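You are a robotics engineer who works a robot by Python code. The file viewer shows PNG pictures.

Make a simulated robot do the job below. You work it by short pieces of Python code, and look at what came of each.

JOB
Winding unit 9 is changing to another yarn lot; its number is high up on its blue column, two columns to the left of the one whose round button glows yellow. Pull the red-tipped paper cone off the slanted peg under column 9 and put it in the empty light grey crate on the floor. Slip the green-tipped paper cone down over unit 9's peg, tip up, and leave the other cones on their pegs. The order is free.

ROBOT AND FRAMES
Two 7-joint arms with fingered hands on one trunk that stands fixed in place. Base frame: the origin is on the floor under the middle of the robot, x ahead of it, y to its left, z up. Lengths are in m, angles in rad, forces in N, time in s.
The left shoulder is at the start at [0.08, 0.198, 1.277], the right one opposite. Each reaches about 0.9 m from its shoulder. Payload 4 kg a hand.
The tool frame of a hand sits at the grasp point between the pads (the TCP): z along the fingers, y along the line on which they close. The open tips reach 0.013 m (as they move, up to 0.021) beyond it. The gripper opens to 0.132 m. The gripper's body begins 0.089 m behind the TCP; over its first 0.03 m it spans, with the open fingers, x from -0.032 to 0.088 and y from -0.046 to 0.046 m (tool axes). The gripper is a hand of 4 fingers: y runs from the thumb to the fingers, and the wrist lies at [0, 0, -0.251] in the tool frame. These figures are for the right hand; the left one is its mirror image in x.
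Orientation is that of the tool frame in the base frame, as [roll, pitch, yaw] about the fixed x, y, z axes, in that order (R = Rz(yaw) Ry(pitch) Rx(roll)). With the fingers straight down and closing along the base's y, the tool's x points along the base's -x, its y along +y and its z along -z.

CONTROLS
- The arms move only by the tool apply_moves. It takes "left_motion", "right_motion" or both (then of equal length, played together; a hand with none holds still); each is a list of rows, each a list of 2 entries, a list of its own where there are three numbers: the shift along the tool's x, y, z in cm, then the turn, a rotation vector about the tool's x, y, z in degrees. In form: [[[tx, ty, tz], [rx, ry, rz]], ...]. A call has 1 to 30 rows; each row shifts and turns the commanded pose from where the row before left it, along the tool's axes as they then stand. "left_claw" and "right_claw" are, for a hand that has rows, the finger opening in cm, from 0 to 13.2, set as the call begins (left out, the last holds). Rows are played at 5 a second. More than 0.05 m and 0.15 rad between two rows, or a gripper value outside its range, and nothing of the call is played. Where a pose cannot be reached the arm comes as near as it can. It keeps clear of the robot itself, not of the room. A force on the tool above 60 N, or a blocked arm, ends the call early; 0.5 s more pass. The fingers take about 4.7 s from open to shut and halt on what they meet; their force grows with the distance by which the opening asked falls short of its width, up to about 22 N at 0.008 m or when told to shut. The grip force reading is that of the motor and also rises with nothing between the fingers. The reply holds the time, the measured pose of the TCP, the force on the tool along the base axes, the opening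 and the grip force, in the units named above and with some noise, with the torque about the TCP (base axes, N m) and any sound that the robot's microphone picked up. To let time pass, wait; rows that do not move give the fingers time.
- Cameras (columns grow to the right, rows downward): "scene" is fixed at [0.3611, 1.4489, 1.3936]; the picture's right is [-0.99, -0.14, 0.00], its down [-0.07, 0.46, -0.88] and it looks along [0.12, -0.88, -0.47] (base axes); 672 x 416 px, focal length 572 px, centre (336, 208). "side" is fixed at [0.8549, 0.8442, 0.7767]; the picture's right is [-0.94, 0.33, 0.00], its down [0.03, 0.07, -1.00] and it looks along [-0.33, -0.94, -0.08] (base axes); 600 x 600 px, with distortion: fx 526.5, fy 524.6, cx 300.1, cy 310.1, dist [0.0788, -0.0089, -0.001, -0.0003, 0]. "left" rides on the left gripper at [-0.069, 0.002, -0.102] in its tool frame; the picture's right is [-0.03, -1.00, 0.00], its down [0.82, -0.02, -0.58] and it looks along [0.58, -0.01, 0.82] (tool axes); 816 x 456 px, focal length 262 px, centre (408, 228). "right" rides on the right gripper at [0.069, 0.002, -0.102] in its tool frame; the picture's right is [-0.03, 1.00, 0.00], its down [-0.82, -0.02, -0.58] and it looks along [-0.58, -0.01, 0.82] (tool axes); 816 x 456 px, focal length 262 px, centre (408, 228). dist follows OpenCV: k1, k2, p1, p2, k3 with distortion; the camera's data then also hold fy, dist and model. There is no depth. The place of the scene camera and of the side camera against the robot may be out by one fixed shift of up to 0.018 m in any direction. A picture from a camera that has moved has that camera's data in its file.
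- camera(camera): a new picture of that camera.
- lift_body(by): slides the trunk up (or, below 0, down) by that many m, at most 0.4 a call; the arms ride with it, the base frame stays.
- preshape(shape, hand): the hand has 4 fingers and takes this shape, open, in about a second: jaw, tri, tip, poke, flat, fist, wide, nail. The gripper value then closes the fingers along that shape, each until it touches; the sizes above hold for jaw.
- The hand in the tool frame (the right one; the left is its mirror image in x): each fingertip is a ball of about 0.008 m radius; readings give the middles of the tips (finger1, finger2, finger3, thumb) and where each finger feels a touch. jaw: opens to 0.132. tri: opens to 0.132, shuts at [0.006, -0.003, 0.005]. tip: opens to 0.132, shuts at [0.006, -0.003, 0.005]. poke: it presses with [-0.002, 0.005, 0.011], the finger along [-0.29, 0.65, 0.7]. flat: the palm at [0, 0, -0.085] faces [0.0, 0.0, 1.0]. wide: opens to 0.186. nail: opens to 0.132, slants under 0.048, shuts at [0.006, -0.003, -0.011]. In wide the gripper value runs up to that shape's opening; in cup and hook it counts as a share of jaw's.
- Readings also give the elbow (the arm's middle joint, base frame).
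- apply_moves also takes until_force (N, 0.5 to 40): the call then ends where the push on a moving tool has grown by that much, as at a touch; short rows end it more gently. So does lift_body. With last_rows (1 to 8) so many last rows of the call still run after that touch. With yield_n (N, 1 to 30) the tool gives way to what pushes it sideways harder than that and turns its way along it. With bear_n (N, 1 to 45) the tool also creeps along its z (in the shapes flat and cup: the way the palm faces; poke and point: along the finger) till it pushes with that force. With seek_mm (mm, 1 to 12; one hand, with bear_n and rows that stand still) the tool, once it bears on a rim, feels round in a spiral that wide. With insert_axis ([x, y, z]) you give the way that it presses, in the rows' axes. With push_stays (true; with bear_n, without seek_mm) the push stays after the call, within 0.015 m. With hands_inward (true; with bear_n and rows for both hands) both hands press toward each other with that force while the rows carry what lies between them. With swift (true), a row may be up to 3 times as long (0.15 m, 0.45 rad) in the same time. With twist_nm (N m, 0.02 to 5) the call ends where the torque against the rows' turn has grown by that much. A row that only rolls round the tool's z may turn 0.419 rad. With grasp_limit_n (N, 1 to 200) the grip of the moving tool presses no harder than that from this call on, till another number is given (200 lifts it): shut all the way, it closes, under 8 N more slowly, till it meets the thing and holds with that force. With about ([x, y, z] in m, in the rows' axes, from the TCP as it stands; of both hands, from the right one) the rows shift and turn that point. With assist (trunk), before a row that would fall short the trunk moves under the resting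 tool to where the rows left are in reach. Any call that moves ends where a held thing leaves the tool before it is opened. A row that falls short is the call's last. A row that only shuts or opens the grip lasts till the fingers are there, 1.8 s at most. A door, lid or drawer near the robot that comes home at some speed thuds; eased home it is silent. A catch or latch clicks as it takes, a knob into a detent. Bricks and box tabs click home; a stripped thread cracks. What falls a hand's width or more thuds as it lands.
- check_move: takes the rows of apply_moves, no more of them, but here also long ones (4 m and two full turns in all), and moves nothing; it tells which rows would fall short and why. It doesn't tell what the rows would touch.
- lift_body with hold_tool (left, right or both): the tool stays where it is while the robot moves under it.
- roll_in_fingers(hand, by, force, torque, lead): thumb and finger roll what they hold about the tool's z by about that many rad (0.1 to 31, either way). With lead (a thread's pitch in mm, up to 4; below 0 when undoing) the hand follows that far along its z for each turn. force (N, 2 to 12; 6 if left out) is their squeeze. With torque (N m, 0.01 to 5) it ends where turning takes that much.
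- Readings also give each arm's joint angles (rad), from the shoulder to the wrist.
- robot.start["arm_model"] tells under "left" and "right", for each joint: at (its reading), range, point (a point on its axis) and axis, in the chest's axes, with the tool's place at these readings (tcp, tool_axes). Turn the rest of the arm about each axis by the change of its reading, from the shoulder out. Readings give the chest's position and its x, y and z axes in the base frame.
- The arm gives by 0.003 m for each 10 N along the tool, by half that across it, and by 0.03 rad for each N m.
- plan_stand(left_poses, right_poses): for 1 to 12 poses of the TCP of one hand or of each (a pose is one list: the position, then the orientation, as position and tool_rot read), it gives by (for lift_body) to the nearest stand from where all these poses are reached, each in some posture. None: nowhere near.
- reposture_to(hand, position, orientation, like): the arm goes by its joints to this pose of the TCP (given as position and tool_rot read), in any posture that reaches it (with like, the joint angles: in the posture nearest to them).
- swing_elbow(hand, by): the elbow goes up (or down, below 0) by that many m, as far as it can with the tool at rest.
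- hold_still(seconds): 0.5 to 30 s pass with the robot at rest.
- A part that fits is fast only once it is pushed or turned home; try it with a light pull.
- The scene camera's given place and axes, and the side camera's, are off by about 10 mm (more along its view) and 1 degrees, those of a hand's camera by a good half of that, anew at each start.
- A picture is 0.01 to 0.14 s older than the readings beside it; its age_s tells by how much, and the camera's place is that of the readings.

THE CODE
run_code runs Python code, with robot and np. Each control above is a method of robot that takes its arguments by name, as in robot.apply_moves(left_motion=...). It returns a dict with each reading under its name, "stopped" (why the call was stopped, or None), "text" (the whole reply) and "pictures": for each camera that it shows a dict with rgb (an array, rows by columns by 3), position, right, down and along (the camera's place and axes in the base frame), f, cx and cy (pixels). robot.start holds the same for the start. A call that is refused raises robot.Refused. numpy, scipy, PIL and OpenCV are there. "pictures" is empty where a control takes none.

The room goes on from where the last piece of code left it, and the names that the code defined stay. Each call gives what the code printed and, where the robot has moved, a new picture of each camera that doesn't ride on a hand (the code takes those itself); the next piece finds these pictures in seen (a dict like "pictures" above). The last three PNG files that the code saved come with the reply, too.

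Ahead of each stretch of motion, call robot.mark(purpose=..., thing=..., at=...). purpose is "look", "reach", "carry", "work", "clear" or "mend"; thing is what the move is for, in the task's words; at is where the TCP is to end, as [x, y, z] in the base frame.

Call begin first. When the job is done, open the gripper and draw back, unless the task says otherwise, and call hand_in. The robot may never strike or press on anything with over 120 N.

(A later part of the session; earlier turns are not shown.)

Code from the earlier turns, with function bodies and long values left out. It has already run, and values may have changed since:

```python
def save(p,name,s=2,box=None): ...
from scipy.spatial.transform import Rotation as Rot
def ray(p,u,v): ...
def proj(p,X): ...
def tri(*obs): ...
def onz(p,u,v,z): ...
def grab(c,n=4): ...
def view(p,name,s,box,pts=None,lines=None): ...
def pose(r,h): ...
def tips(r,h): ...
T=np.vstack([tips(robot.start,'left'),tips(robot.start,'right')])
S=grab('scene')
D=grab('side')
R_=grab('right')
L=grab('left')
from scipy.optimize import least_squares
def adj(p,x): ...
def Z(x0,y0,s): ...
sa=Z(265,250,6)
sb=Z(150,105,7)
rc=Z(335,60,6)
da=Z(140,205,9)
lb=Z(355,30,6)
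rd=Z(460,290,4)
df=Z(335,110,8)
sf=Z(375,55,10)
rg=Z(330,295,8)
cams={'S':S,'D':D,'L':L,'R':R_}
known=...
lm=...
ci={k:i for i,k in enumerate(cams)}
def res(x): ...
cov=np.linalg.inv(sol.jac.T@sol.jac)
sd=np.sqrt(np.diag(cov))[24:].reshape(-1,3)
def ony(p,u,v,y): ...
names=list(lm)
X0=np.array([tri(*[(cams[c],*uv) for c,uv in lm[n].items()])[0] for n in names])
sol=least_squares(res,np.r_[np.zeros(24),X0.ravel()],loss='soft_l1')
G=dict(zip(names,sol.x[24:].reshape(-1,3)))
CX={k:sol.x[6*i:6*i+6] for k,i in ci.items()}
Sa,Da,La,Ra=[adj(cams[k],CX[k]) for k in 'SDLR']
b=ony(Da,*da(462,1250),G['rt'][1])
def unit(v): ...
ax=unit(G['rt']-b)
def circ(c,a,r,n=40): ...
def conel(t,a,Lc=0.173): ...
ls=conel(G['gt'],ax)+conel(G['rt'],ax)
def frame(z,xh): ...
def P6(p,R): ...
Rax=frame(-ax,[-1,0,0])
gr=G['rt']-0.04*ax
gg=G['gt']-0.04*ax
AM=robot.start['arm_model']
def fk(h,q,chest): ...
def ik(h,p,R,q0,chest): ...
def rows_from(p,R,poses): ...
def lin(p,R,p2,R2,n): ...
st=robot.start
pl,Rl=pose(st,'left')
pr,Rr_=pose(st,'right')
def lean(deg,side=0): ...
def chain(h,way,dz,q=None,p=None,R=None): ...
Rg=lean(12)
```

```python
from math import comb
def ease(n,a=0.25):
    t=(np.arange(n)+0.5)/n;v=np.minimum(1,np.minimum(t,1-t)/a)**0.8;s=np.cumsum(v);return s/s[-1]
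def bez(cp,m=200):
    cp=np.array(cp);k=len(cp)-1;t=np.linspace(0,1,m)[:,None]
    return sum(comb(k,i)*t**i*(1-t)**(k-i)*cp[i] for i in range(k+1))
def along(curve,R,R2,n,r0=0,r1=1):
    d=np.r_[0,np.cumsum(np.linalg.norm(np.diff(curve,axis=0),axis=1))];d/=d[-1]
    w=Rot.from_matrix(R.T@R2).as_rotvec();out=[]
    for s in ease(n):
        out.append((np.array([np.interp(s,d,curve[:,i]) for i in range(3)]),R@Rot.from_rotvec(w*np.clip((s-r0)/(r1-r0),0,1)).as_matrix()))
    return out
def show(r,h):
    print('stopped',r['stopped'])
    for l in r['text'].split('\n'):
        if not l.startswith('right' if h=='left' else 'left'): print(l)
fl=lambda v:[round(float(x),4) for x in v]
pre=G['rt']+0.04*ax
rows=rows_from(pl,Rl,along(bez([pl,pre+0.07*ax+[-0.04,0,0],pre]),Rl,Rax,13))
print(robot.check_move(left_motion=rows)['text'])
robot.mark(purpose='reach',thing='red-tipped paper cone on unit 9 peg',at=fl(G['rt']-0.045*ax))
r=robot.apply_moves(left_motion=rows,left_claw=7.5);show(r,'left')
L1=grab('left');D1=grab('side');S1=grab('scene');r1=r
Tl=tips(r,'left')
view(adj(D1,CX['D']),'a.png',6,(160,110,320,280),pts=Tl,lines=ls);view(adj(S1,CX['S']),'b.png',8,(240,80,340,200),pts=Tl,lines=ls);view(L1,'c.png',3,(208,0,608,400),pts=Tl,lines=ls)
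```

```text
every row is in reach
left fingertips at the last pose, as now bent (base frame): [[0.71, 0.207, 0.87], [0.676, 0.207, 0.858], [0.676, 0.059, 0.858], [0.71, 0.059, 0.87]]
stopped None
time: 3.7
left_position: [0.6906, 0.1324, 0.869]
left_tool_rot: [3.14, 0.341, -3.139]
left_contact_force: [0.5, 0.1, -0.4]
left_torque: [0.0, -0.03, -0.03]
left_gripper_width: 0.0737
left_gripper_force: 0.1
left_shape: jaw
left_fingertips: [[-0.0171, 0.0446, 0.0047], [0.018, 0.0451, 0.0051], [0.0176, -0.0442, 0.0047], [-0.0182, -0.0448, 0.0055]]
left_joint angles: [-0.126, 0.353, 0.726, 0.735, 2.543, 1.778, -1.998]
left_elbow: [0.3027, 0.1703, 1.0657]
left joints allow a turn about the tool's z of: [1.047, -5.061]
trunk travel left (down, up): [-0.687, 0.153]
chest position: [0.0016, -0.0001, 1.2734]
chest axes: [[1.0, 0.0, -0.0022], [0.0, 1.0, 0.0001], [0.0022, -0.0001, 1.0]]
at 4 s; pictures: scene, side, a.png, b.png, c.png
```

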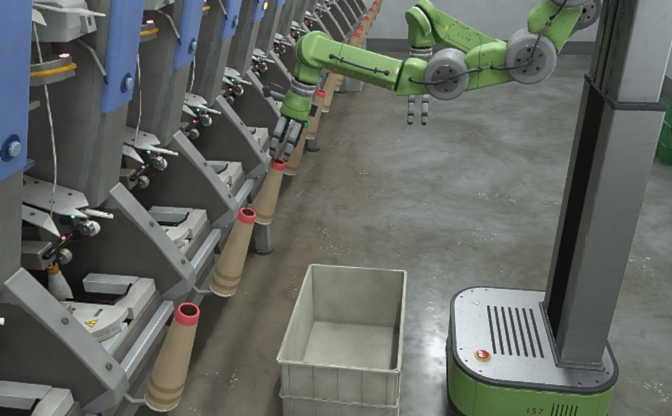

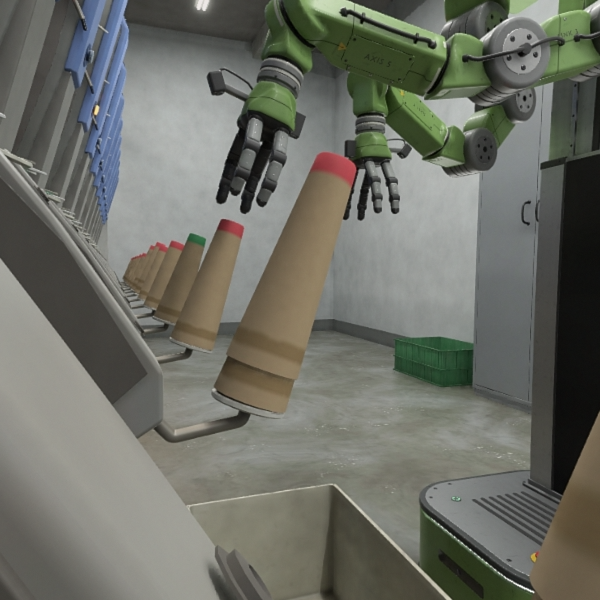

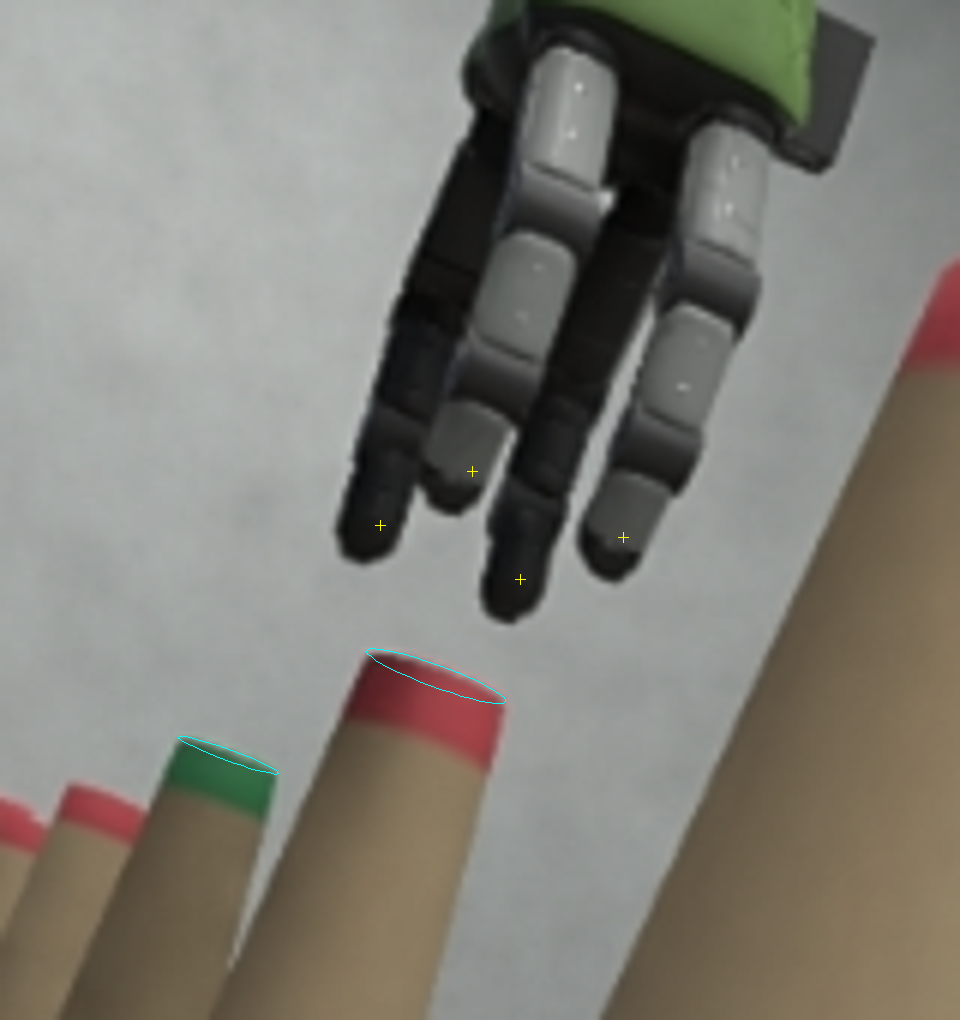

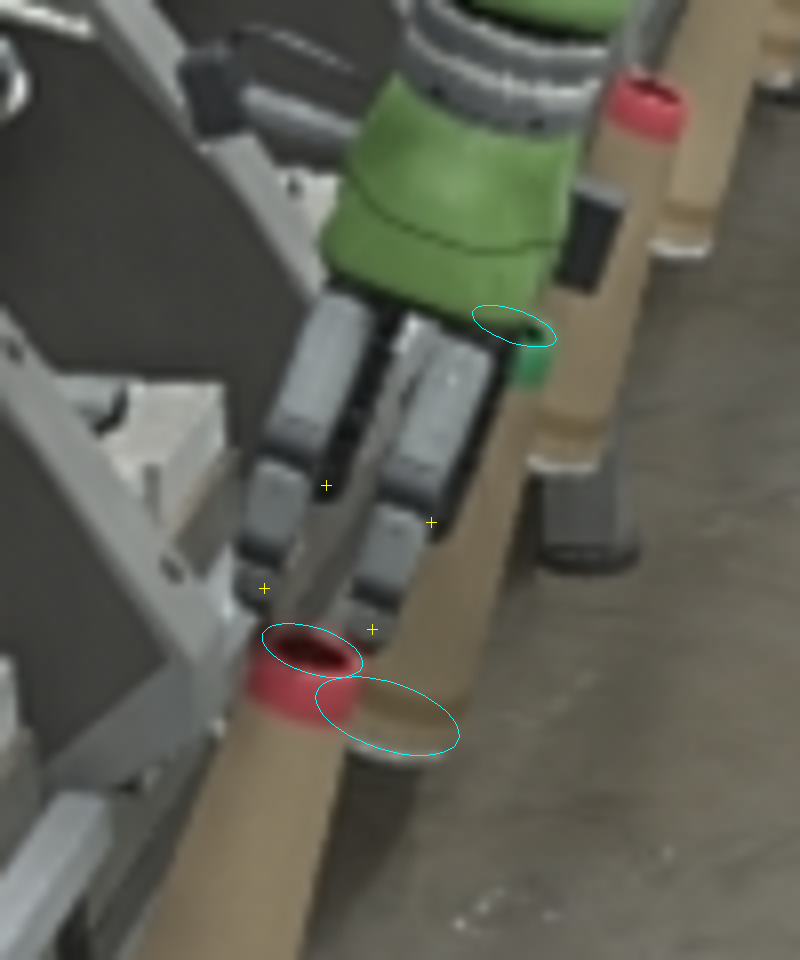

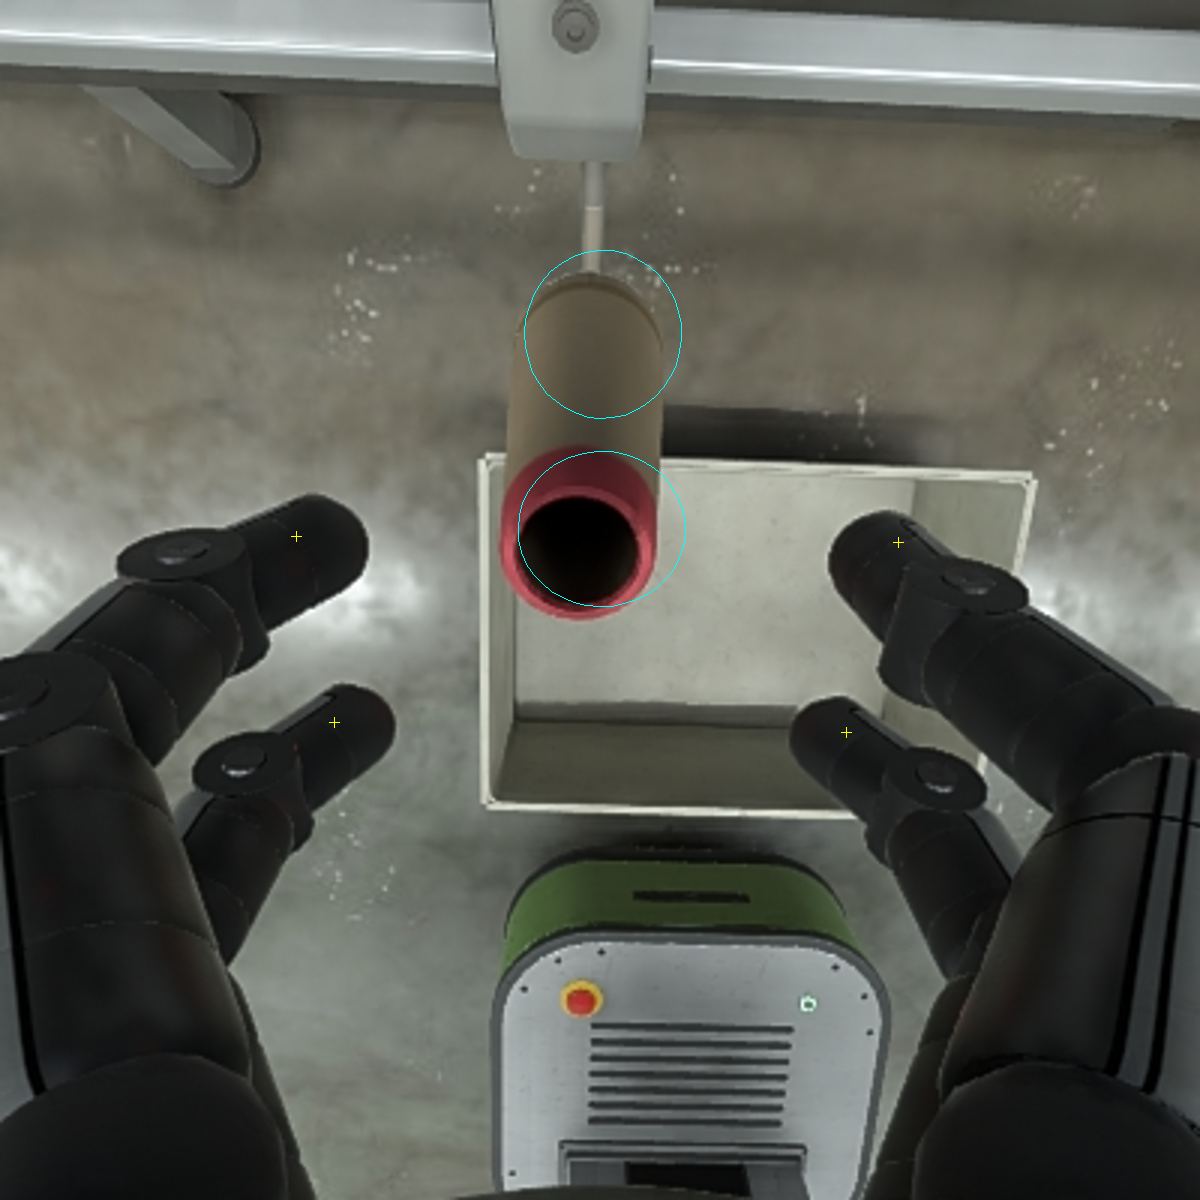

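```python
def adjc(p,x):
    q=dict(p);M=np.stack([p['right'],p['down'],p['along']],1)
    q['position']=p['position']+M@x[:3];M2=M@Rot.from_rotvec(x[3:6]).as_matrix()
    q['right'],q['down'],q['along']=M2.T
    return q
l1=Z(208,0,3);d1=Z(160,110,6);s1=Z(240,80,8)
cams['L1']=L1
known+=[('D',Tl[0],d1(452,483)),('D',Tl[1],d1(611,550)),('D',Tl[3],d1(366,533)),('D',Tl[2],d1(509,593)),
 ('L1',Tl[0],l1(316,545)),('L1',Tl[1],l1(347,729)),('L1',Tl[3],l1(881,561)),('L1',Tl[2],l1(836,741)),('S',Tl[0],s1(260,586)),('S',Tl[1],s1(366,628))]
lm['rt']['L1']=l1(578,552);lm['led']['L1']=l1(808,1003)
for k,uv in dict(b1=(601,952),b2=(558,960),b3=(524,989),b4=(835,967),b5=(864,996),b6=(870,1032),c3=(487,803),c4=(486,460),c1=(1031,479)).items(): lm[k]['L1']=l1(*uv)
def bundle():
    global G,CX
    names=list(lm);ci={k:i for i,k in enumerate('SDLR')}
    X0=np.array([tri(*[(cams[c],*uv) for c,uv in lm[n].items()])[0] for n in names])
    def res(x):
        cs={k:adjc(cams[k],x[6*ci[k[0]]:6*ci[k[0]]+6]) for k in cams};X=x[24:].reshape(-1,3);r=[]
        for c,Xk,uv in known: r+=list((proj(cs[c],Xk)[0]-uv)/(0.7 if c in 'SD' else 2.0))
        for n,Xn in zip(names,X):
            for c,uv in lm[n].items(): r+=list((proj(cs[c],Xn)[0]-uv)/0.5)
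        for k,i in ci.items():
            sp,sr=(0.012,0.015) if k in 'SD' else (0.005,0.008)
            r+=list(x[6*i:6*i+3]/sp)+list(x[6*i+3:6*i+6]/sr)
        g=dict(zip(names,X))
        r+=[(g['c1'][2]-g[k][2])/0.002 for k in ['c2','c3','c4']]+[(g['gt'][2]-g['rt'][2])/0.001,(g['y'][2]-g['bl'][2])/0.002]+[(g['b1'][2]-g['b%d'%k][2])/0.002 for k in range(2,7)]
        return np.array(r)
    sol=least_squares(res,np.r_[np.zeros(24),X0.ravel()],loss='soft_l1')
    print(sol.cost,np.abs(sol.fun).max());print(sol.x[:24].reshape(4,6))
    G=dict(zip(names,sol.x[24:].reshape(-1,3)));CX={k:sol.x[6*i:6*i+6] for k,i in ci.items()}
    for n in names: print(n,G[n])
bundle()
Da=adjc(D1,CX['D']);L1a=adjc(L1,CX['L'])
b=ony(Da,*da(462,1250),G['rt'][1]);ax=unit(G['rt']-b);print(b,ax,np.linalg.norm(G['rt']-b))
ls=conel(G['gt'],ax)+conel(G['rt'],ax)
view(Da,'a.png',5,(160,150,300,370),pts=Tl,lines=ls);view(L1a,'c.png',4,(288,60,528,280),pts=Tl,lines=ls)
```

```text
14.064281092894783 1.5656202282238945
[[ 0.0035 -0.0025  0.0182  0.0075 -0.0124  0.0123]
 [-0.0026  0.0013 -0.0016 -0.0055  0.002   0.002 ]
 [-0.0018 -0.0011 -0.0078 -0.0027  0.0121 -0.0054]
 [ 0.0002  0.0019  0.0039  0.003  -0.0028 -0.0076]]
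gt [ 0.7024 -0.1844  0.8323]
rt [0.7047 0.1364 0.833 ]
r2 [0.6901 0.4568 0.8575]
c1 [ 0.7193 -0.2701  0.2597]
c2 [ 0.3831 -0.2696  0.2589]
c3 [0.3828 0.2259 0.2603]
c4 [0.7192 0.2263 0.2599]
f1 [ 0.7152 -0.2655  0.0097]
led [ 0.145  -0.1292  0.2519]
b1 [0.2042 0.1039 0.2499]
b2 [0.1926 0.151  0.2498]
b3 [0.1554 0.1877 0.25  ]
b4 [ 0.1918 -0.1558  0.2499]
b5 [ 0.1549 -0.1928  0.2498]
b6 [ 0.1073 -0.2058  0.2497]
k3 [ 0.8975 -0.1783  0.8184]
k4 [ 0.84   -0.1746  0.7332]
k5 [0.8984 0.4613 0.818 ]
y [ 0.8752 -0.4722  1.1216]
bl [ 0.8744 -0.1509  1.1219]
[0.7626 0.1364 0.6709] [-0.3362  0.      0.9418] 0.17213180498842978
at 4 s; pictures: a.png, c.png
```

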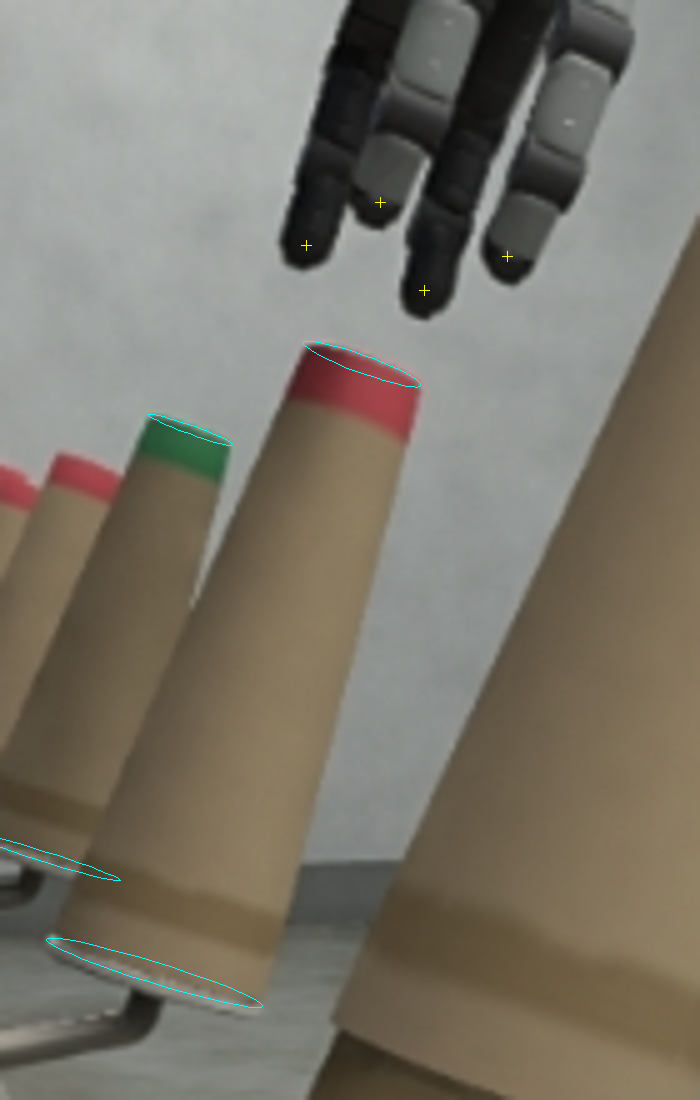

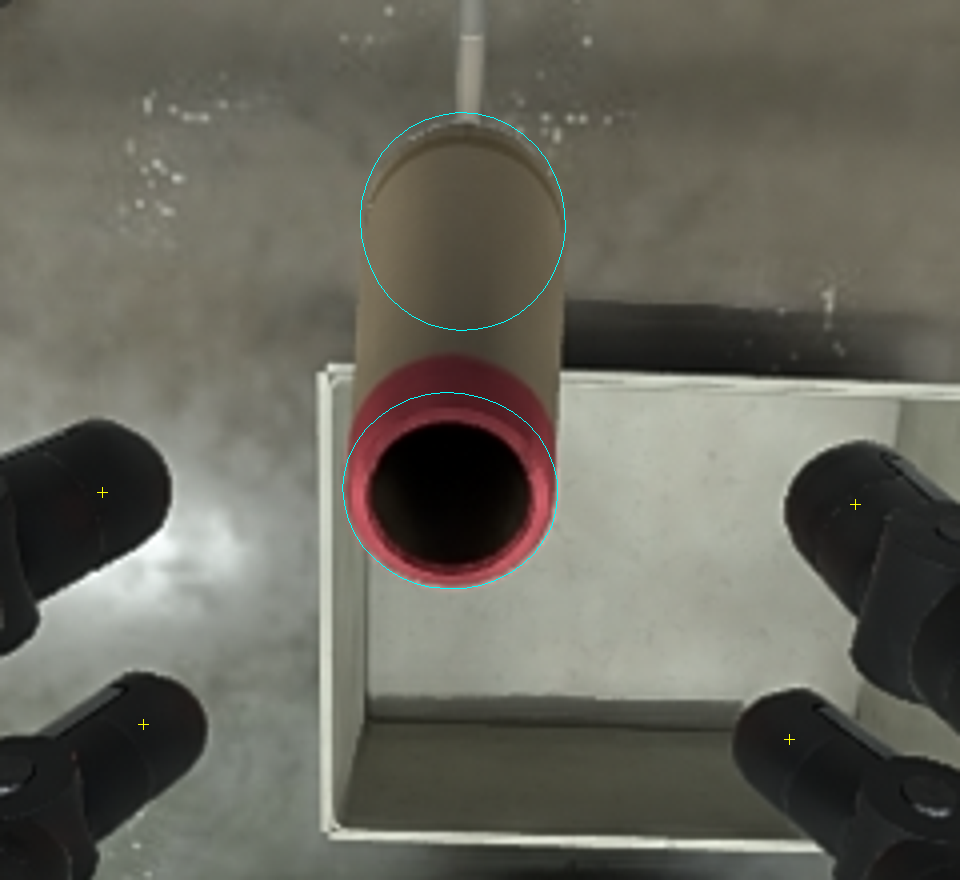

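```python
ax=unit([-0.333,0,0.943]);Rax=frame(-ax,[-1,0,0])
RT=G['rt']+[-0.0005,0,0]
p,R=pose(r,'left');gr=RT-0.045*ax
rows=rows_from(p,R,along(bez([p,RT,gr]),R,Rax,6))
robot.mark(purpose='reach',thing='red-tipped paper cone on unit 9 peg',at=fl(gr))
r=robot.apply_moves(left_motion=rows);show(r,'left')
Z0=[[0,0,0],[0,0,0]]
if r['stopped'] is None and np.linalg.norm(pose(r,'left')[0]-gr)<0.004:
    r=robot.apply_moves(left_motion=[Z0]*2,left_claw=0,grasp_limit_n=12);show(r,'left')
print(gr)
L2=grab('left');D2=grab('side')
view(adjc(D2,CX['D']),'a.png',5,(160,150,300,370),lines=ls);view(adjc(L2,CX['L']),'c.png',2,(108,0,708,456),lines=ls)
```

```text
stopped None
time: 5.2
left_position: [0.7193, 0.1385, 0.7917]
left_tool_rot: [3.139, 0.336, -3.141]
left_contact_force: [0.7, 0.2, 0.3]
left_torque: [0.0, 0.04, -0.02]
left_gripper_width: 0.0737
left_gripper_force: 0.0
left_shape: jaw
left_fingertips: [[-0.0171, 0.0446, 0.0047], [0.018, 0.0451, 0.0051], [0.0176, -0.0442, 0.0047], [-0.0182, -0.0448, 0.0055]]
left_joint angles: [-0.11, 0.59, 0.4, 0.557, 2.686, 1.435, -1.862]
left_elbow: [0.3319, 0.1687, 1.0746]
left joints allow a turn about the tool's z of: [1.222, -4.887]
trunk travel left (down, up): [-0.687, 0.153]
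chest position: [0.0021, -0.0001, 1.2734]
chest axes: [[1.0, 0.0, -0.0026], [0.0, 1.0, 0.0001], [0.0026, -0.0001, 1.0]]
stopped None
time: 8.0
left_position: [0.7188, 0.1386, 0.792]
left_tool_rot: [3.139, 0.337, -3.141]
left_contact_force: [0.2, 0.2, 0.4]
left_mean force: [0.04, 0.05, 0.03]
left_torque: [0.01, 0.03, -0.03]
left_gripper_width: 0.0181
left_gripper_force: 11.6
left_shape: jaw
left_fingertips: [[-0.0172, 0.0167, 0.0049], [0.0183, 0.0208, 0.0045], [0.0181, -0.0176, 0.0047], [-0.019, -0.0137, 0.005]]
left_touch: [[-0.0143, 0.0142, 0.0056], [0.0161, 0.0162, 0.006], [0.0151, -0.0138, 0.0051], [-0.0153, -0.0115, 0.0053]]
left_joint angles: [-0.11, 0.585, 0.403, 0.56, 2.686, 1.436, -1.862]
left_elbow: [0.3322, 0.1679, 1.0709]
left joints allow a turn about the tool's z of: [1.222, -4.887]
trunk travel left (down, up): [-0.687, 0.153]
chest position: [0.0017, -0.0001, 1.2734]
chest axes: [[1.0, 0.0, -0.0023], [0.0, 1.0, 0.0001], [0.0023, -0.0001, 1.0]]
[0.7192 0.1364 0.7906]
at 8 s; pictures: scene, side, a.png, c.png
```

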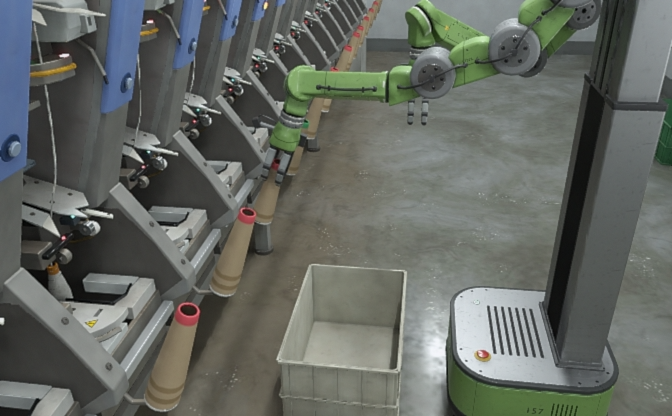

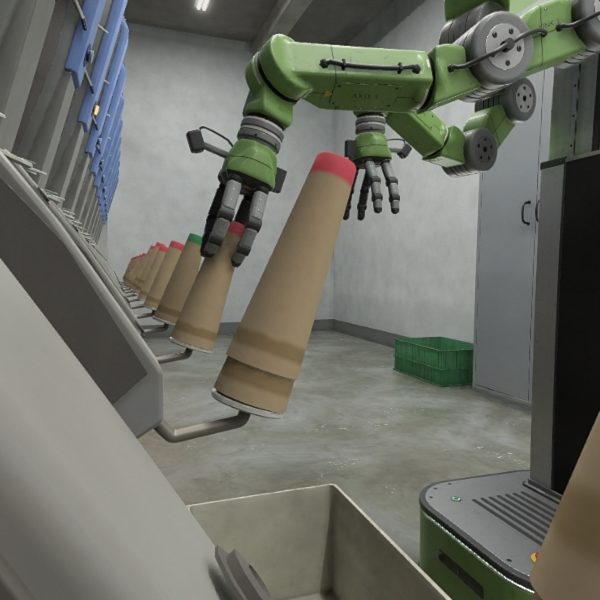

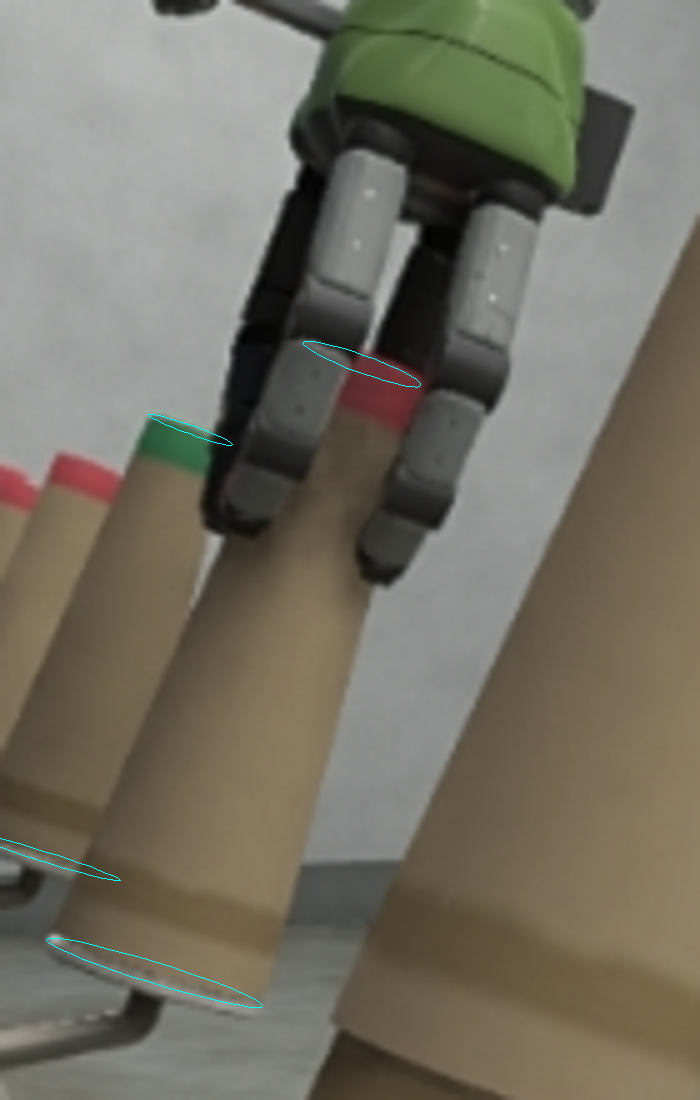

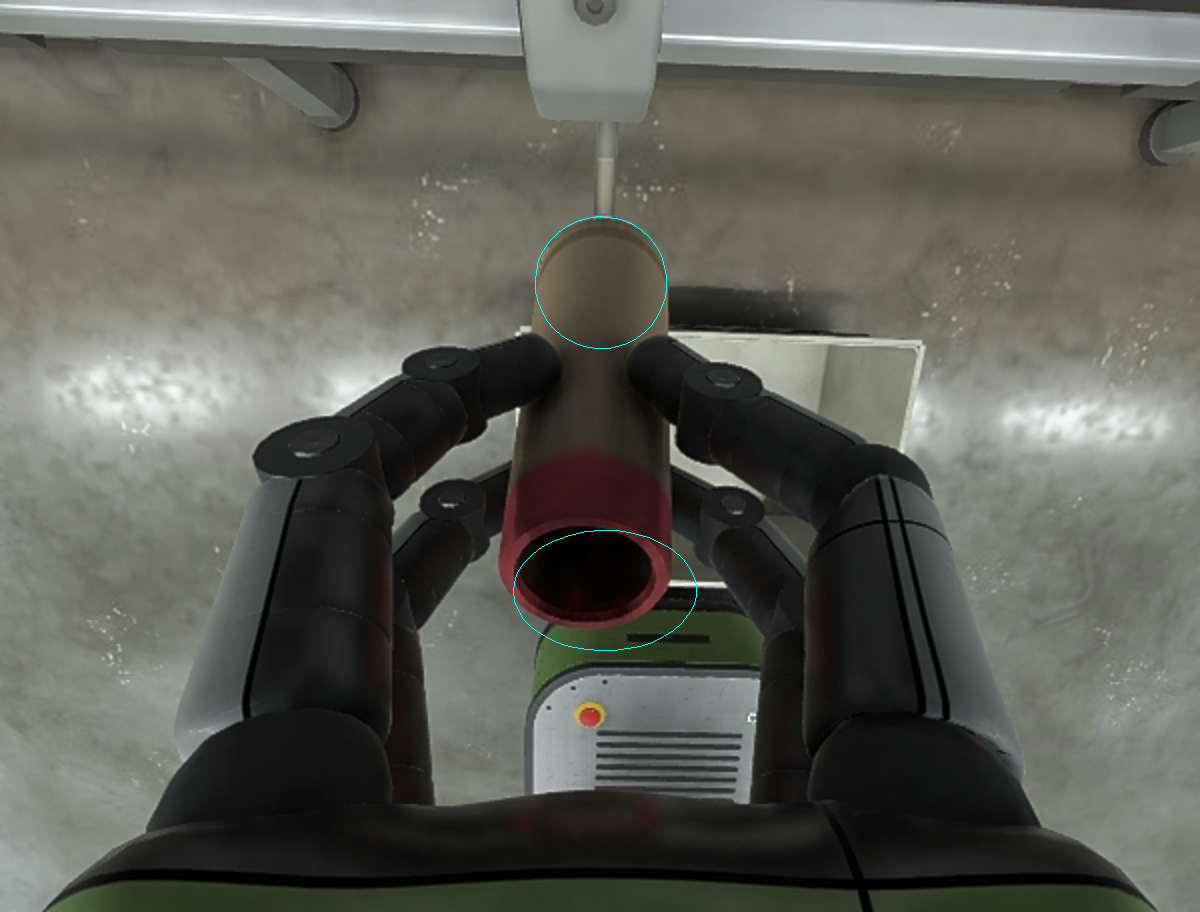

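```python
p,R=pose(r,'left');tgt=p+0.175*ax+[0,-0.001,0]
robot.mark(purpose='work',thing='red-tipped paper cone, pulled off unit 9 peg',at=fl(tgt))
r=robot.apply_moves(left_motion=rows_from(p,R,along(bez([p,tgt]),R,R,11)));show(r,'left')
L3=grab('left');D3=grab('side');S3=grab('scene')
view(adjc(D3,CX['D']),'a.png',4,(140,70,330,380),lines=ls);view(adjc(S3,CX['S']),'b.png',7,(220,70,330,240),lines=ls);view(adjc(L3,CX['L']),'c.png',2,(108,0,708,456))
```

```text
stopped None
time: 10.7
left_position: [0.6633, 0.1365, 0.9564]
left_tool_rot: [3.139, 0.337, -3.141]
left_contact_force: [-0.2, -0.2, -0.6]
left_torque: [-0.02, 0.02, 0.04]
left_gripper_width: 0.0182
left_gripper_force: 12.4
left_shape: jaw
left_fingertips: [[-0.0172, 0.0167, 0.0049], [0.0183, 0.0208, 0.0045], [0.0181, -0.0176, 0.0047], [-0.019, -0.0137, 0.005]]
left_touch: [[-0.0144, 0.0142, 0.0055], [0.0153, 0.0164, 0.006], [0.0147, -0.014, 0.0053], [-0.015, -0.0118, 0.0059]]
left_joint angles: [-0.126, 0.244, 0.988, 0.805, 2.379, 2.1, -2.175]
left_elbow: [0.2867, 0.1717, 1.0881]
left joints allow a turn about the tool's z of: [0.873, -5.411]
trunk travel left (down, up): [-0.687, 0.153]
chest position: [0.0015, -0.0001, 1.2734]
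chest axes: [[1.0, 0.0, -0.0021], [0.0, 1.0, 0.0001], [0.0021, -0.0001, 1.0]]
at 11 s; pictures: scene, side, a.png, b.png, c.png
```

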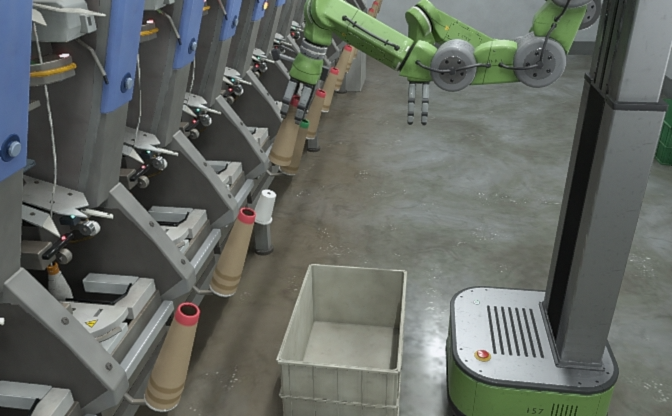

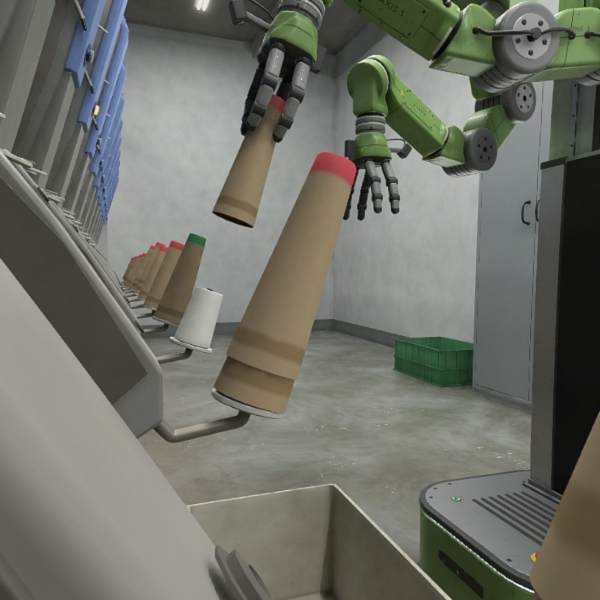

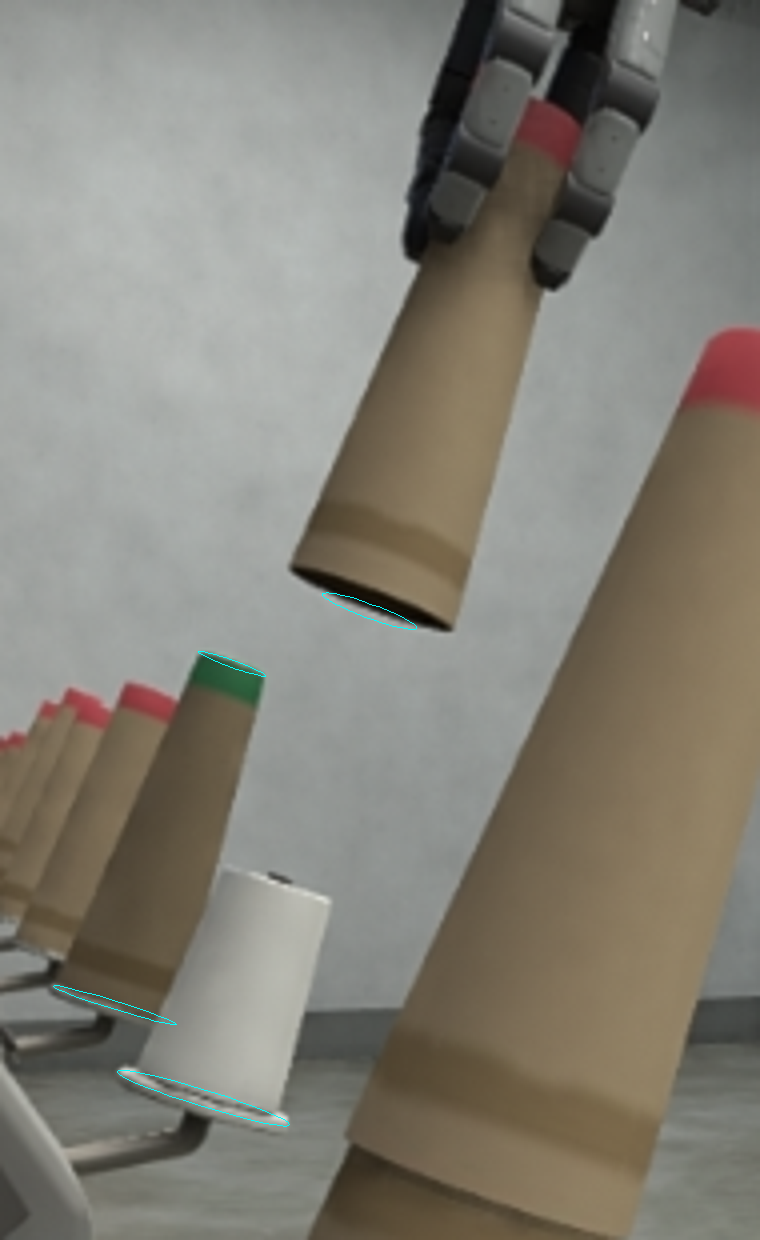

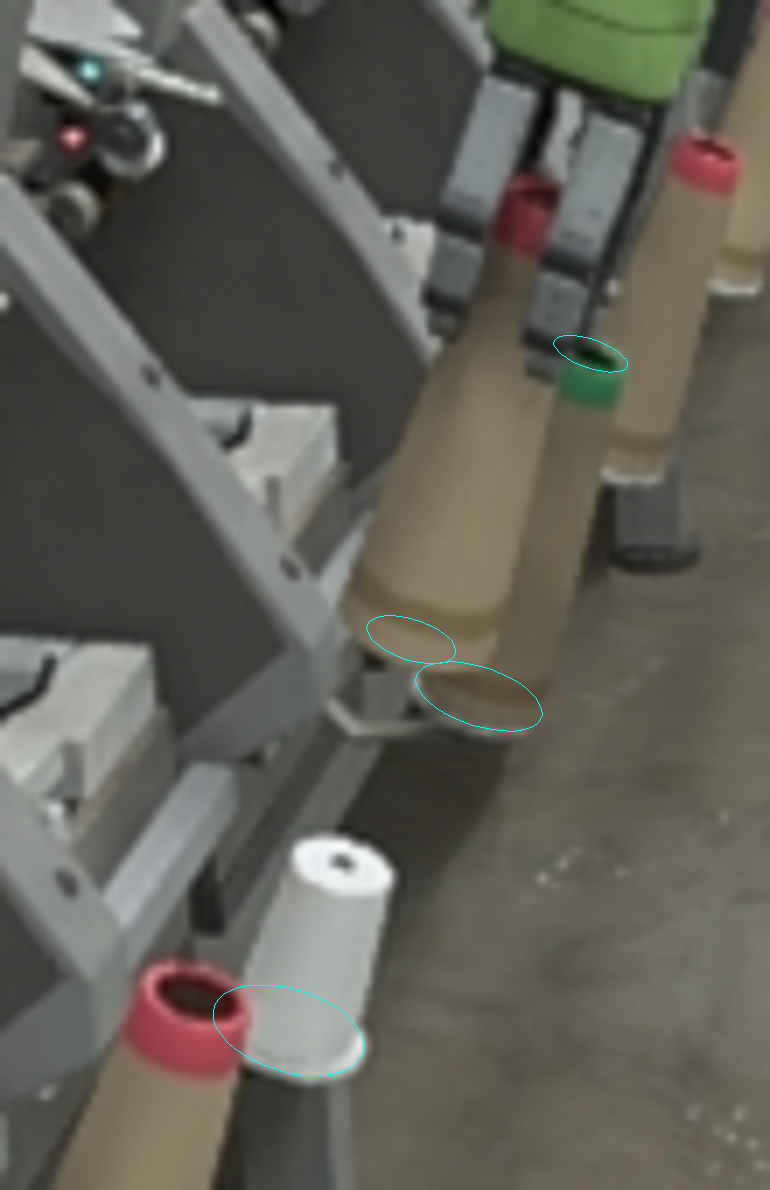

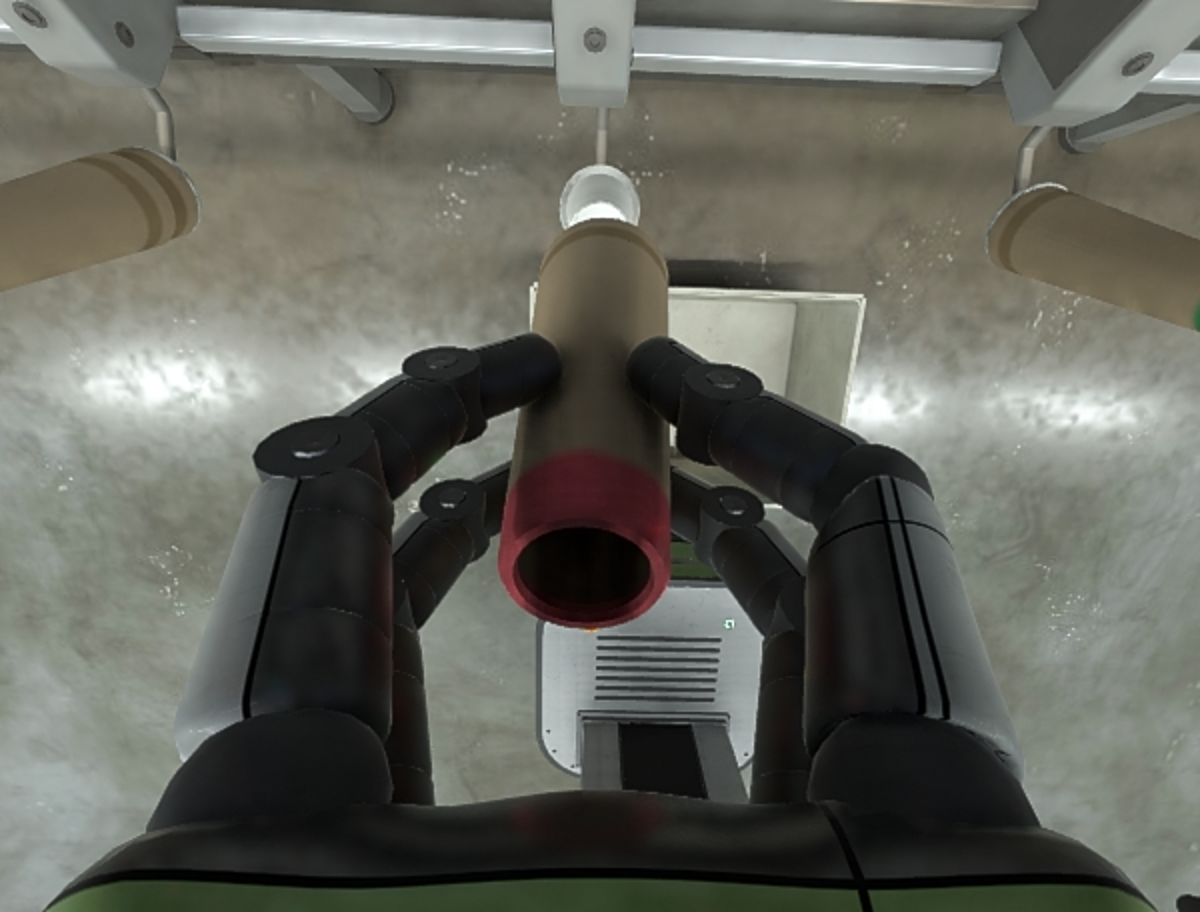

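```python
Da=adjc(D3,CX['D']);Sa=adjc(S3,CX['S']);L3a=adjc(L3,CX['L'])
d3=Z(140,70,4);s3=Z(220,70,7)
print('peg top',tri((Da,*d3(278,881)),(Sa,*s3(342,864))), ony(Da,*d3(277,882),0.1364))
print('peg base',tri((Da,*d3(205,1095)),(L3a,108+600/2,208/2)))
p,R=pose(r,'left');Rdn=frame([0,0,-1],[-1,0,0])
for x in [0.47,0.48,0.49,0.5]:
    print(x,robot.check_move(left_motion=rows_from(p,R,[(np.array([x,0.11,0.7]),Rdn),(np.array([x,0.11,0.525]),Rdn)]))['text'])
    chain('left',[(np.array([x,0.11,0.525]),Rdn)],-0.004,np.array(r['left_joint angles']),p,R)
view(Da,'a.png',14,(165,278,230,360));view(L3a,'b.png',16,(378,70,438,125))
```

```text
peg top (array([0.7371, 0.1372, 0.7422]), [0.0004, 0.0004]) [0.7376 0.1364 0.7422]
peg base (array([0.7639, 0.1355, 0.6712]), [0.0013, 0.0013])
0.47 every row is in reach
left fingertips at the last pose, as now bent (base frame): [[0.487, 0.125, 0.519], [0.451, 0.129, 0.519], [0.451, 0.091, 0.519], [0.488, 0.094, 0.519]]
   left [0.47  0.11  0.525] [-0.22  0.41  0.08  0.45  2.85  1.09 -1.64] 0.0001 0.0
0.48 every row is in reach
left fingertips at the last pose, as now bent (base frame): [[0.497, 0.125, 0.519], [0.461, 0.128, 0.519], [0.461, 0.09, 0.519], [0.498, 0.094, 0.519]]
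   left [0.48  0.11  0.525] [-0.22  0.54 -0.07  0.42  2.86  1.04 -1.63] 0.0002 0.0
0.49 left hand would fall short: row 2 (row 2: joint 5 at its end (1 is at the shoulder); short by 0.009 m and 0.0 rad; the last pose is in reach with the trunk moved by -0.1 m; with assist the robot looks for a place from which the rows are in reach)
left fingertips at the last pose, as now bent (base frame): [[0.507, 0.125, 0.519], [0.471, 0.128, 0.519], [0.471, 0.09, 0.519], [0.508, 0.094, 0.519]]
   left [0.49  0.11  0.525] [-0.22  0.64 -0.2   0.44  2.86  1.02 -1.62] 0.0038 0.007
0.5 left hand would fall short: row 2 (row 2: joint 5 at its end (1 is at the shoulder); short by 0.017 m and 0.0 rad; the last pose is in reach with the trunk moved by -0.1 m; with assist the robot looks for a place from which the rows are in reach)
left fingertips at the last pose, as now bent (base frame): [[0.517, 0.125, 0.519], [0.481, 0.128, 0.519], [0.481, 0.09, 0.519], [0.518, 0.094, 0.519]]
   left [0.5   0.11  0.525] [-0.21  0.67 -0.21  0.41  2.86  1.   -1.62] 0.0085 0.015
at 11 s; pictures: scene, side, a.png, b.png
```

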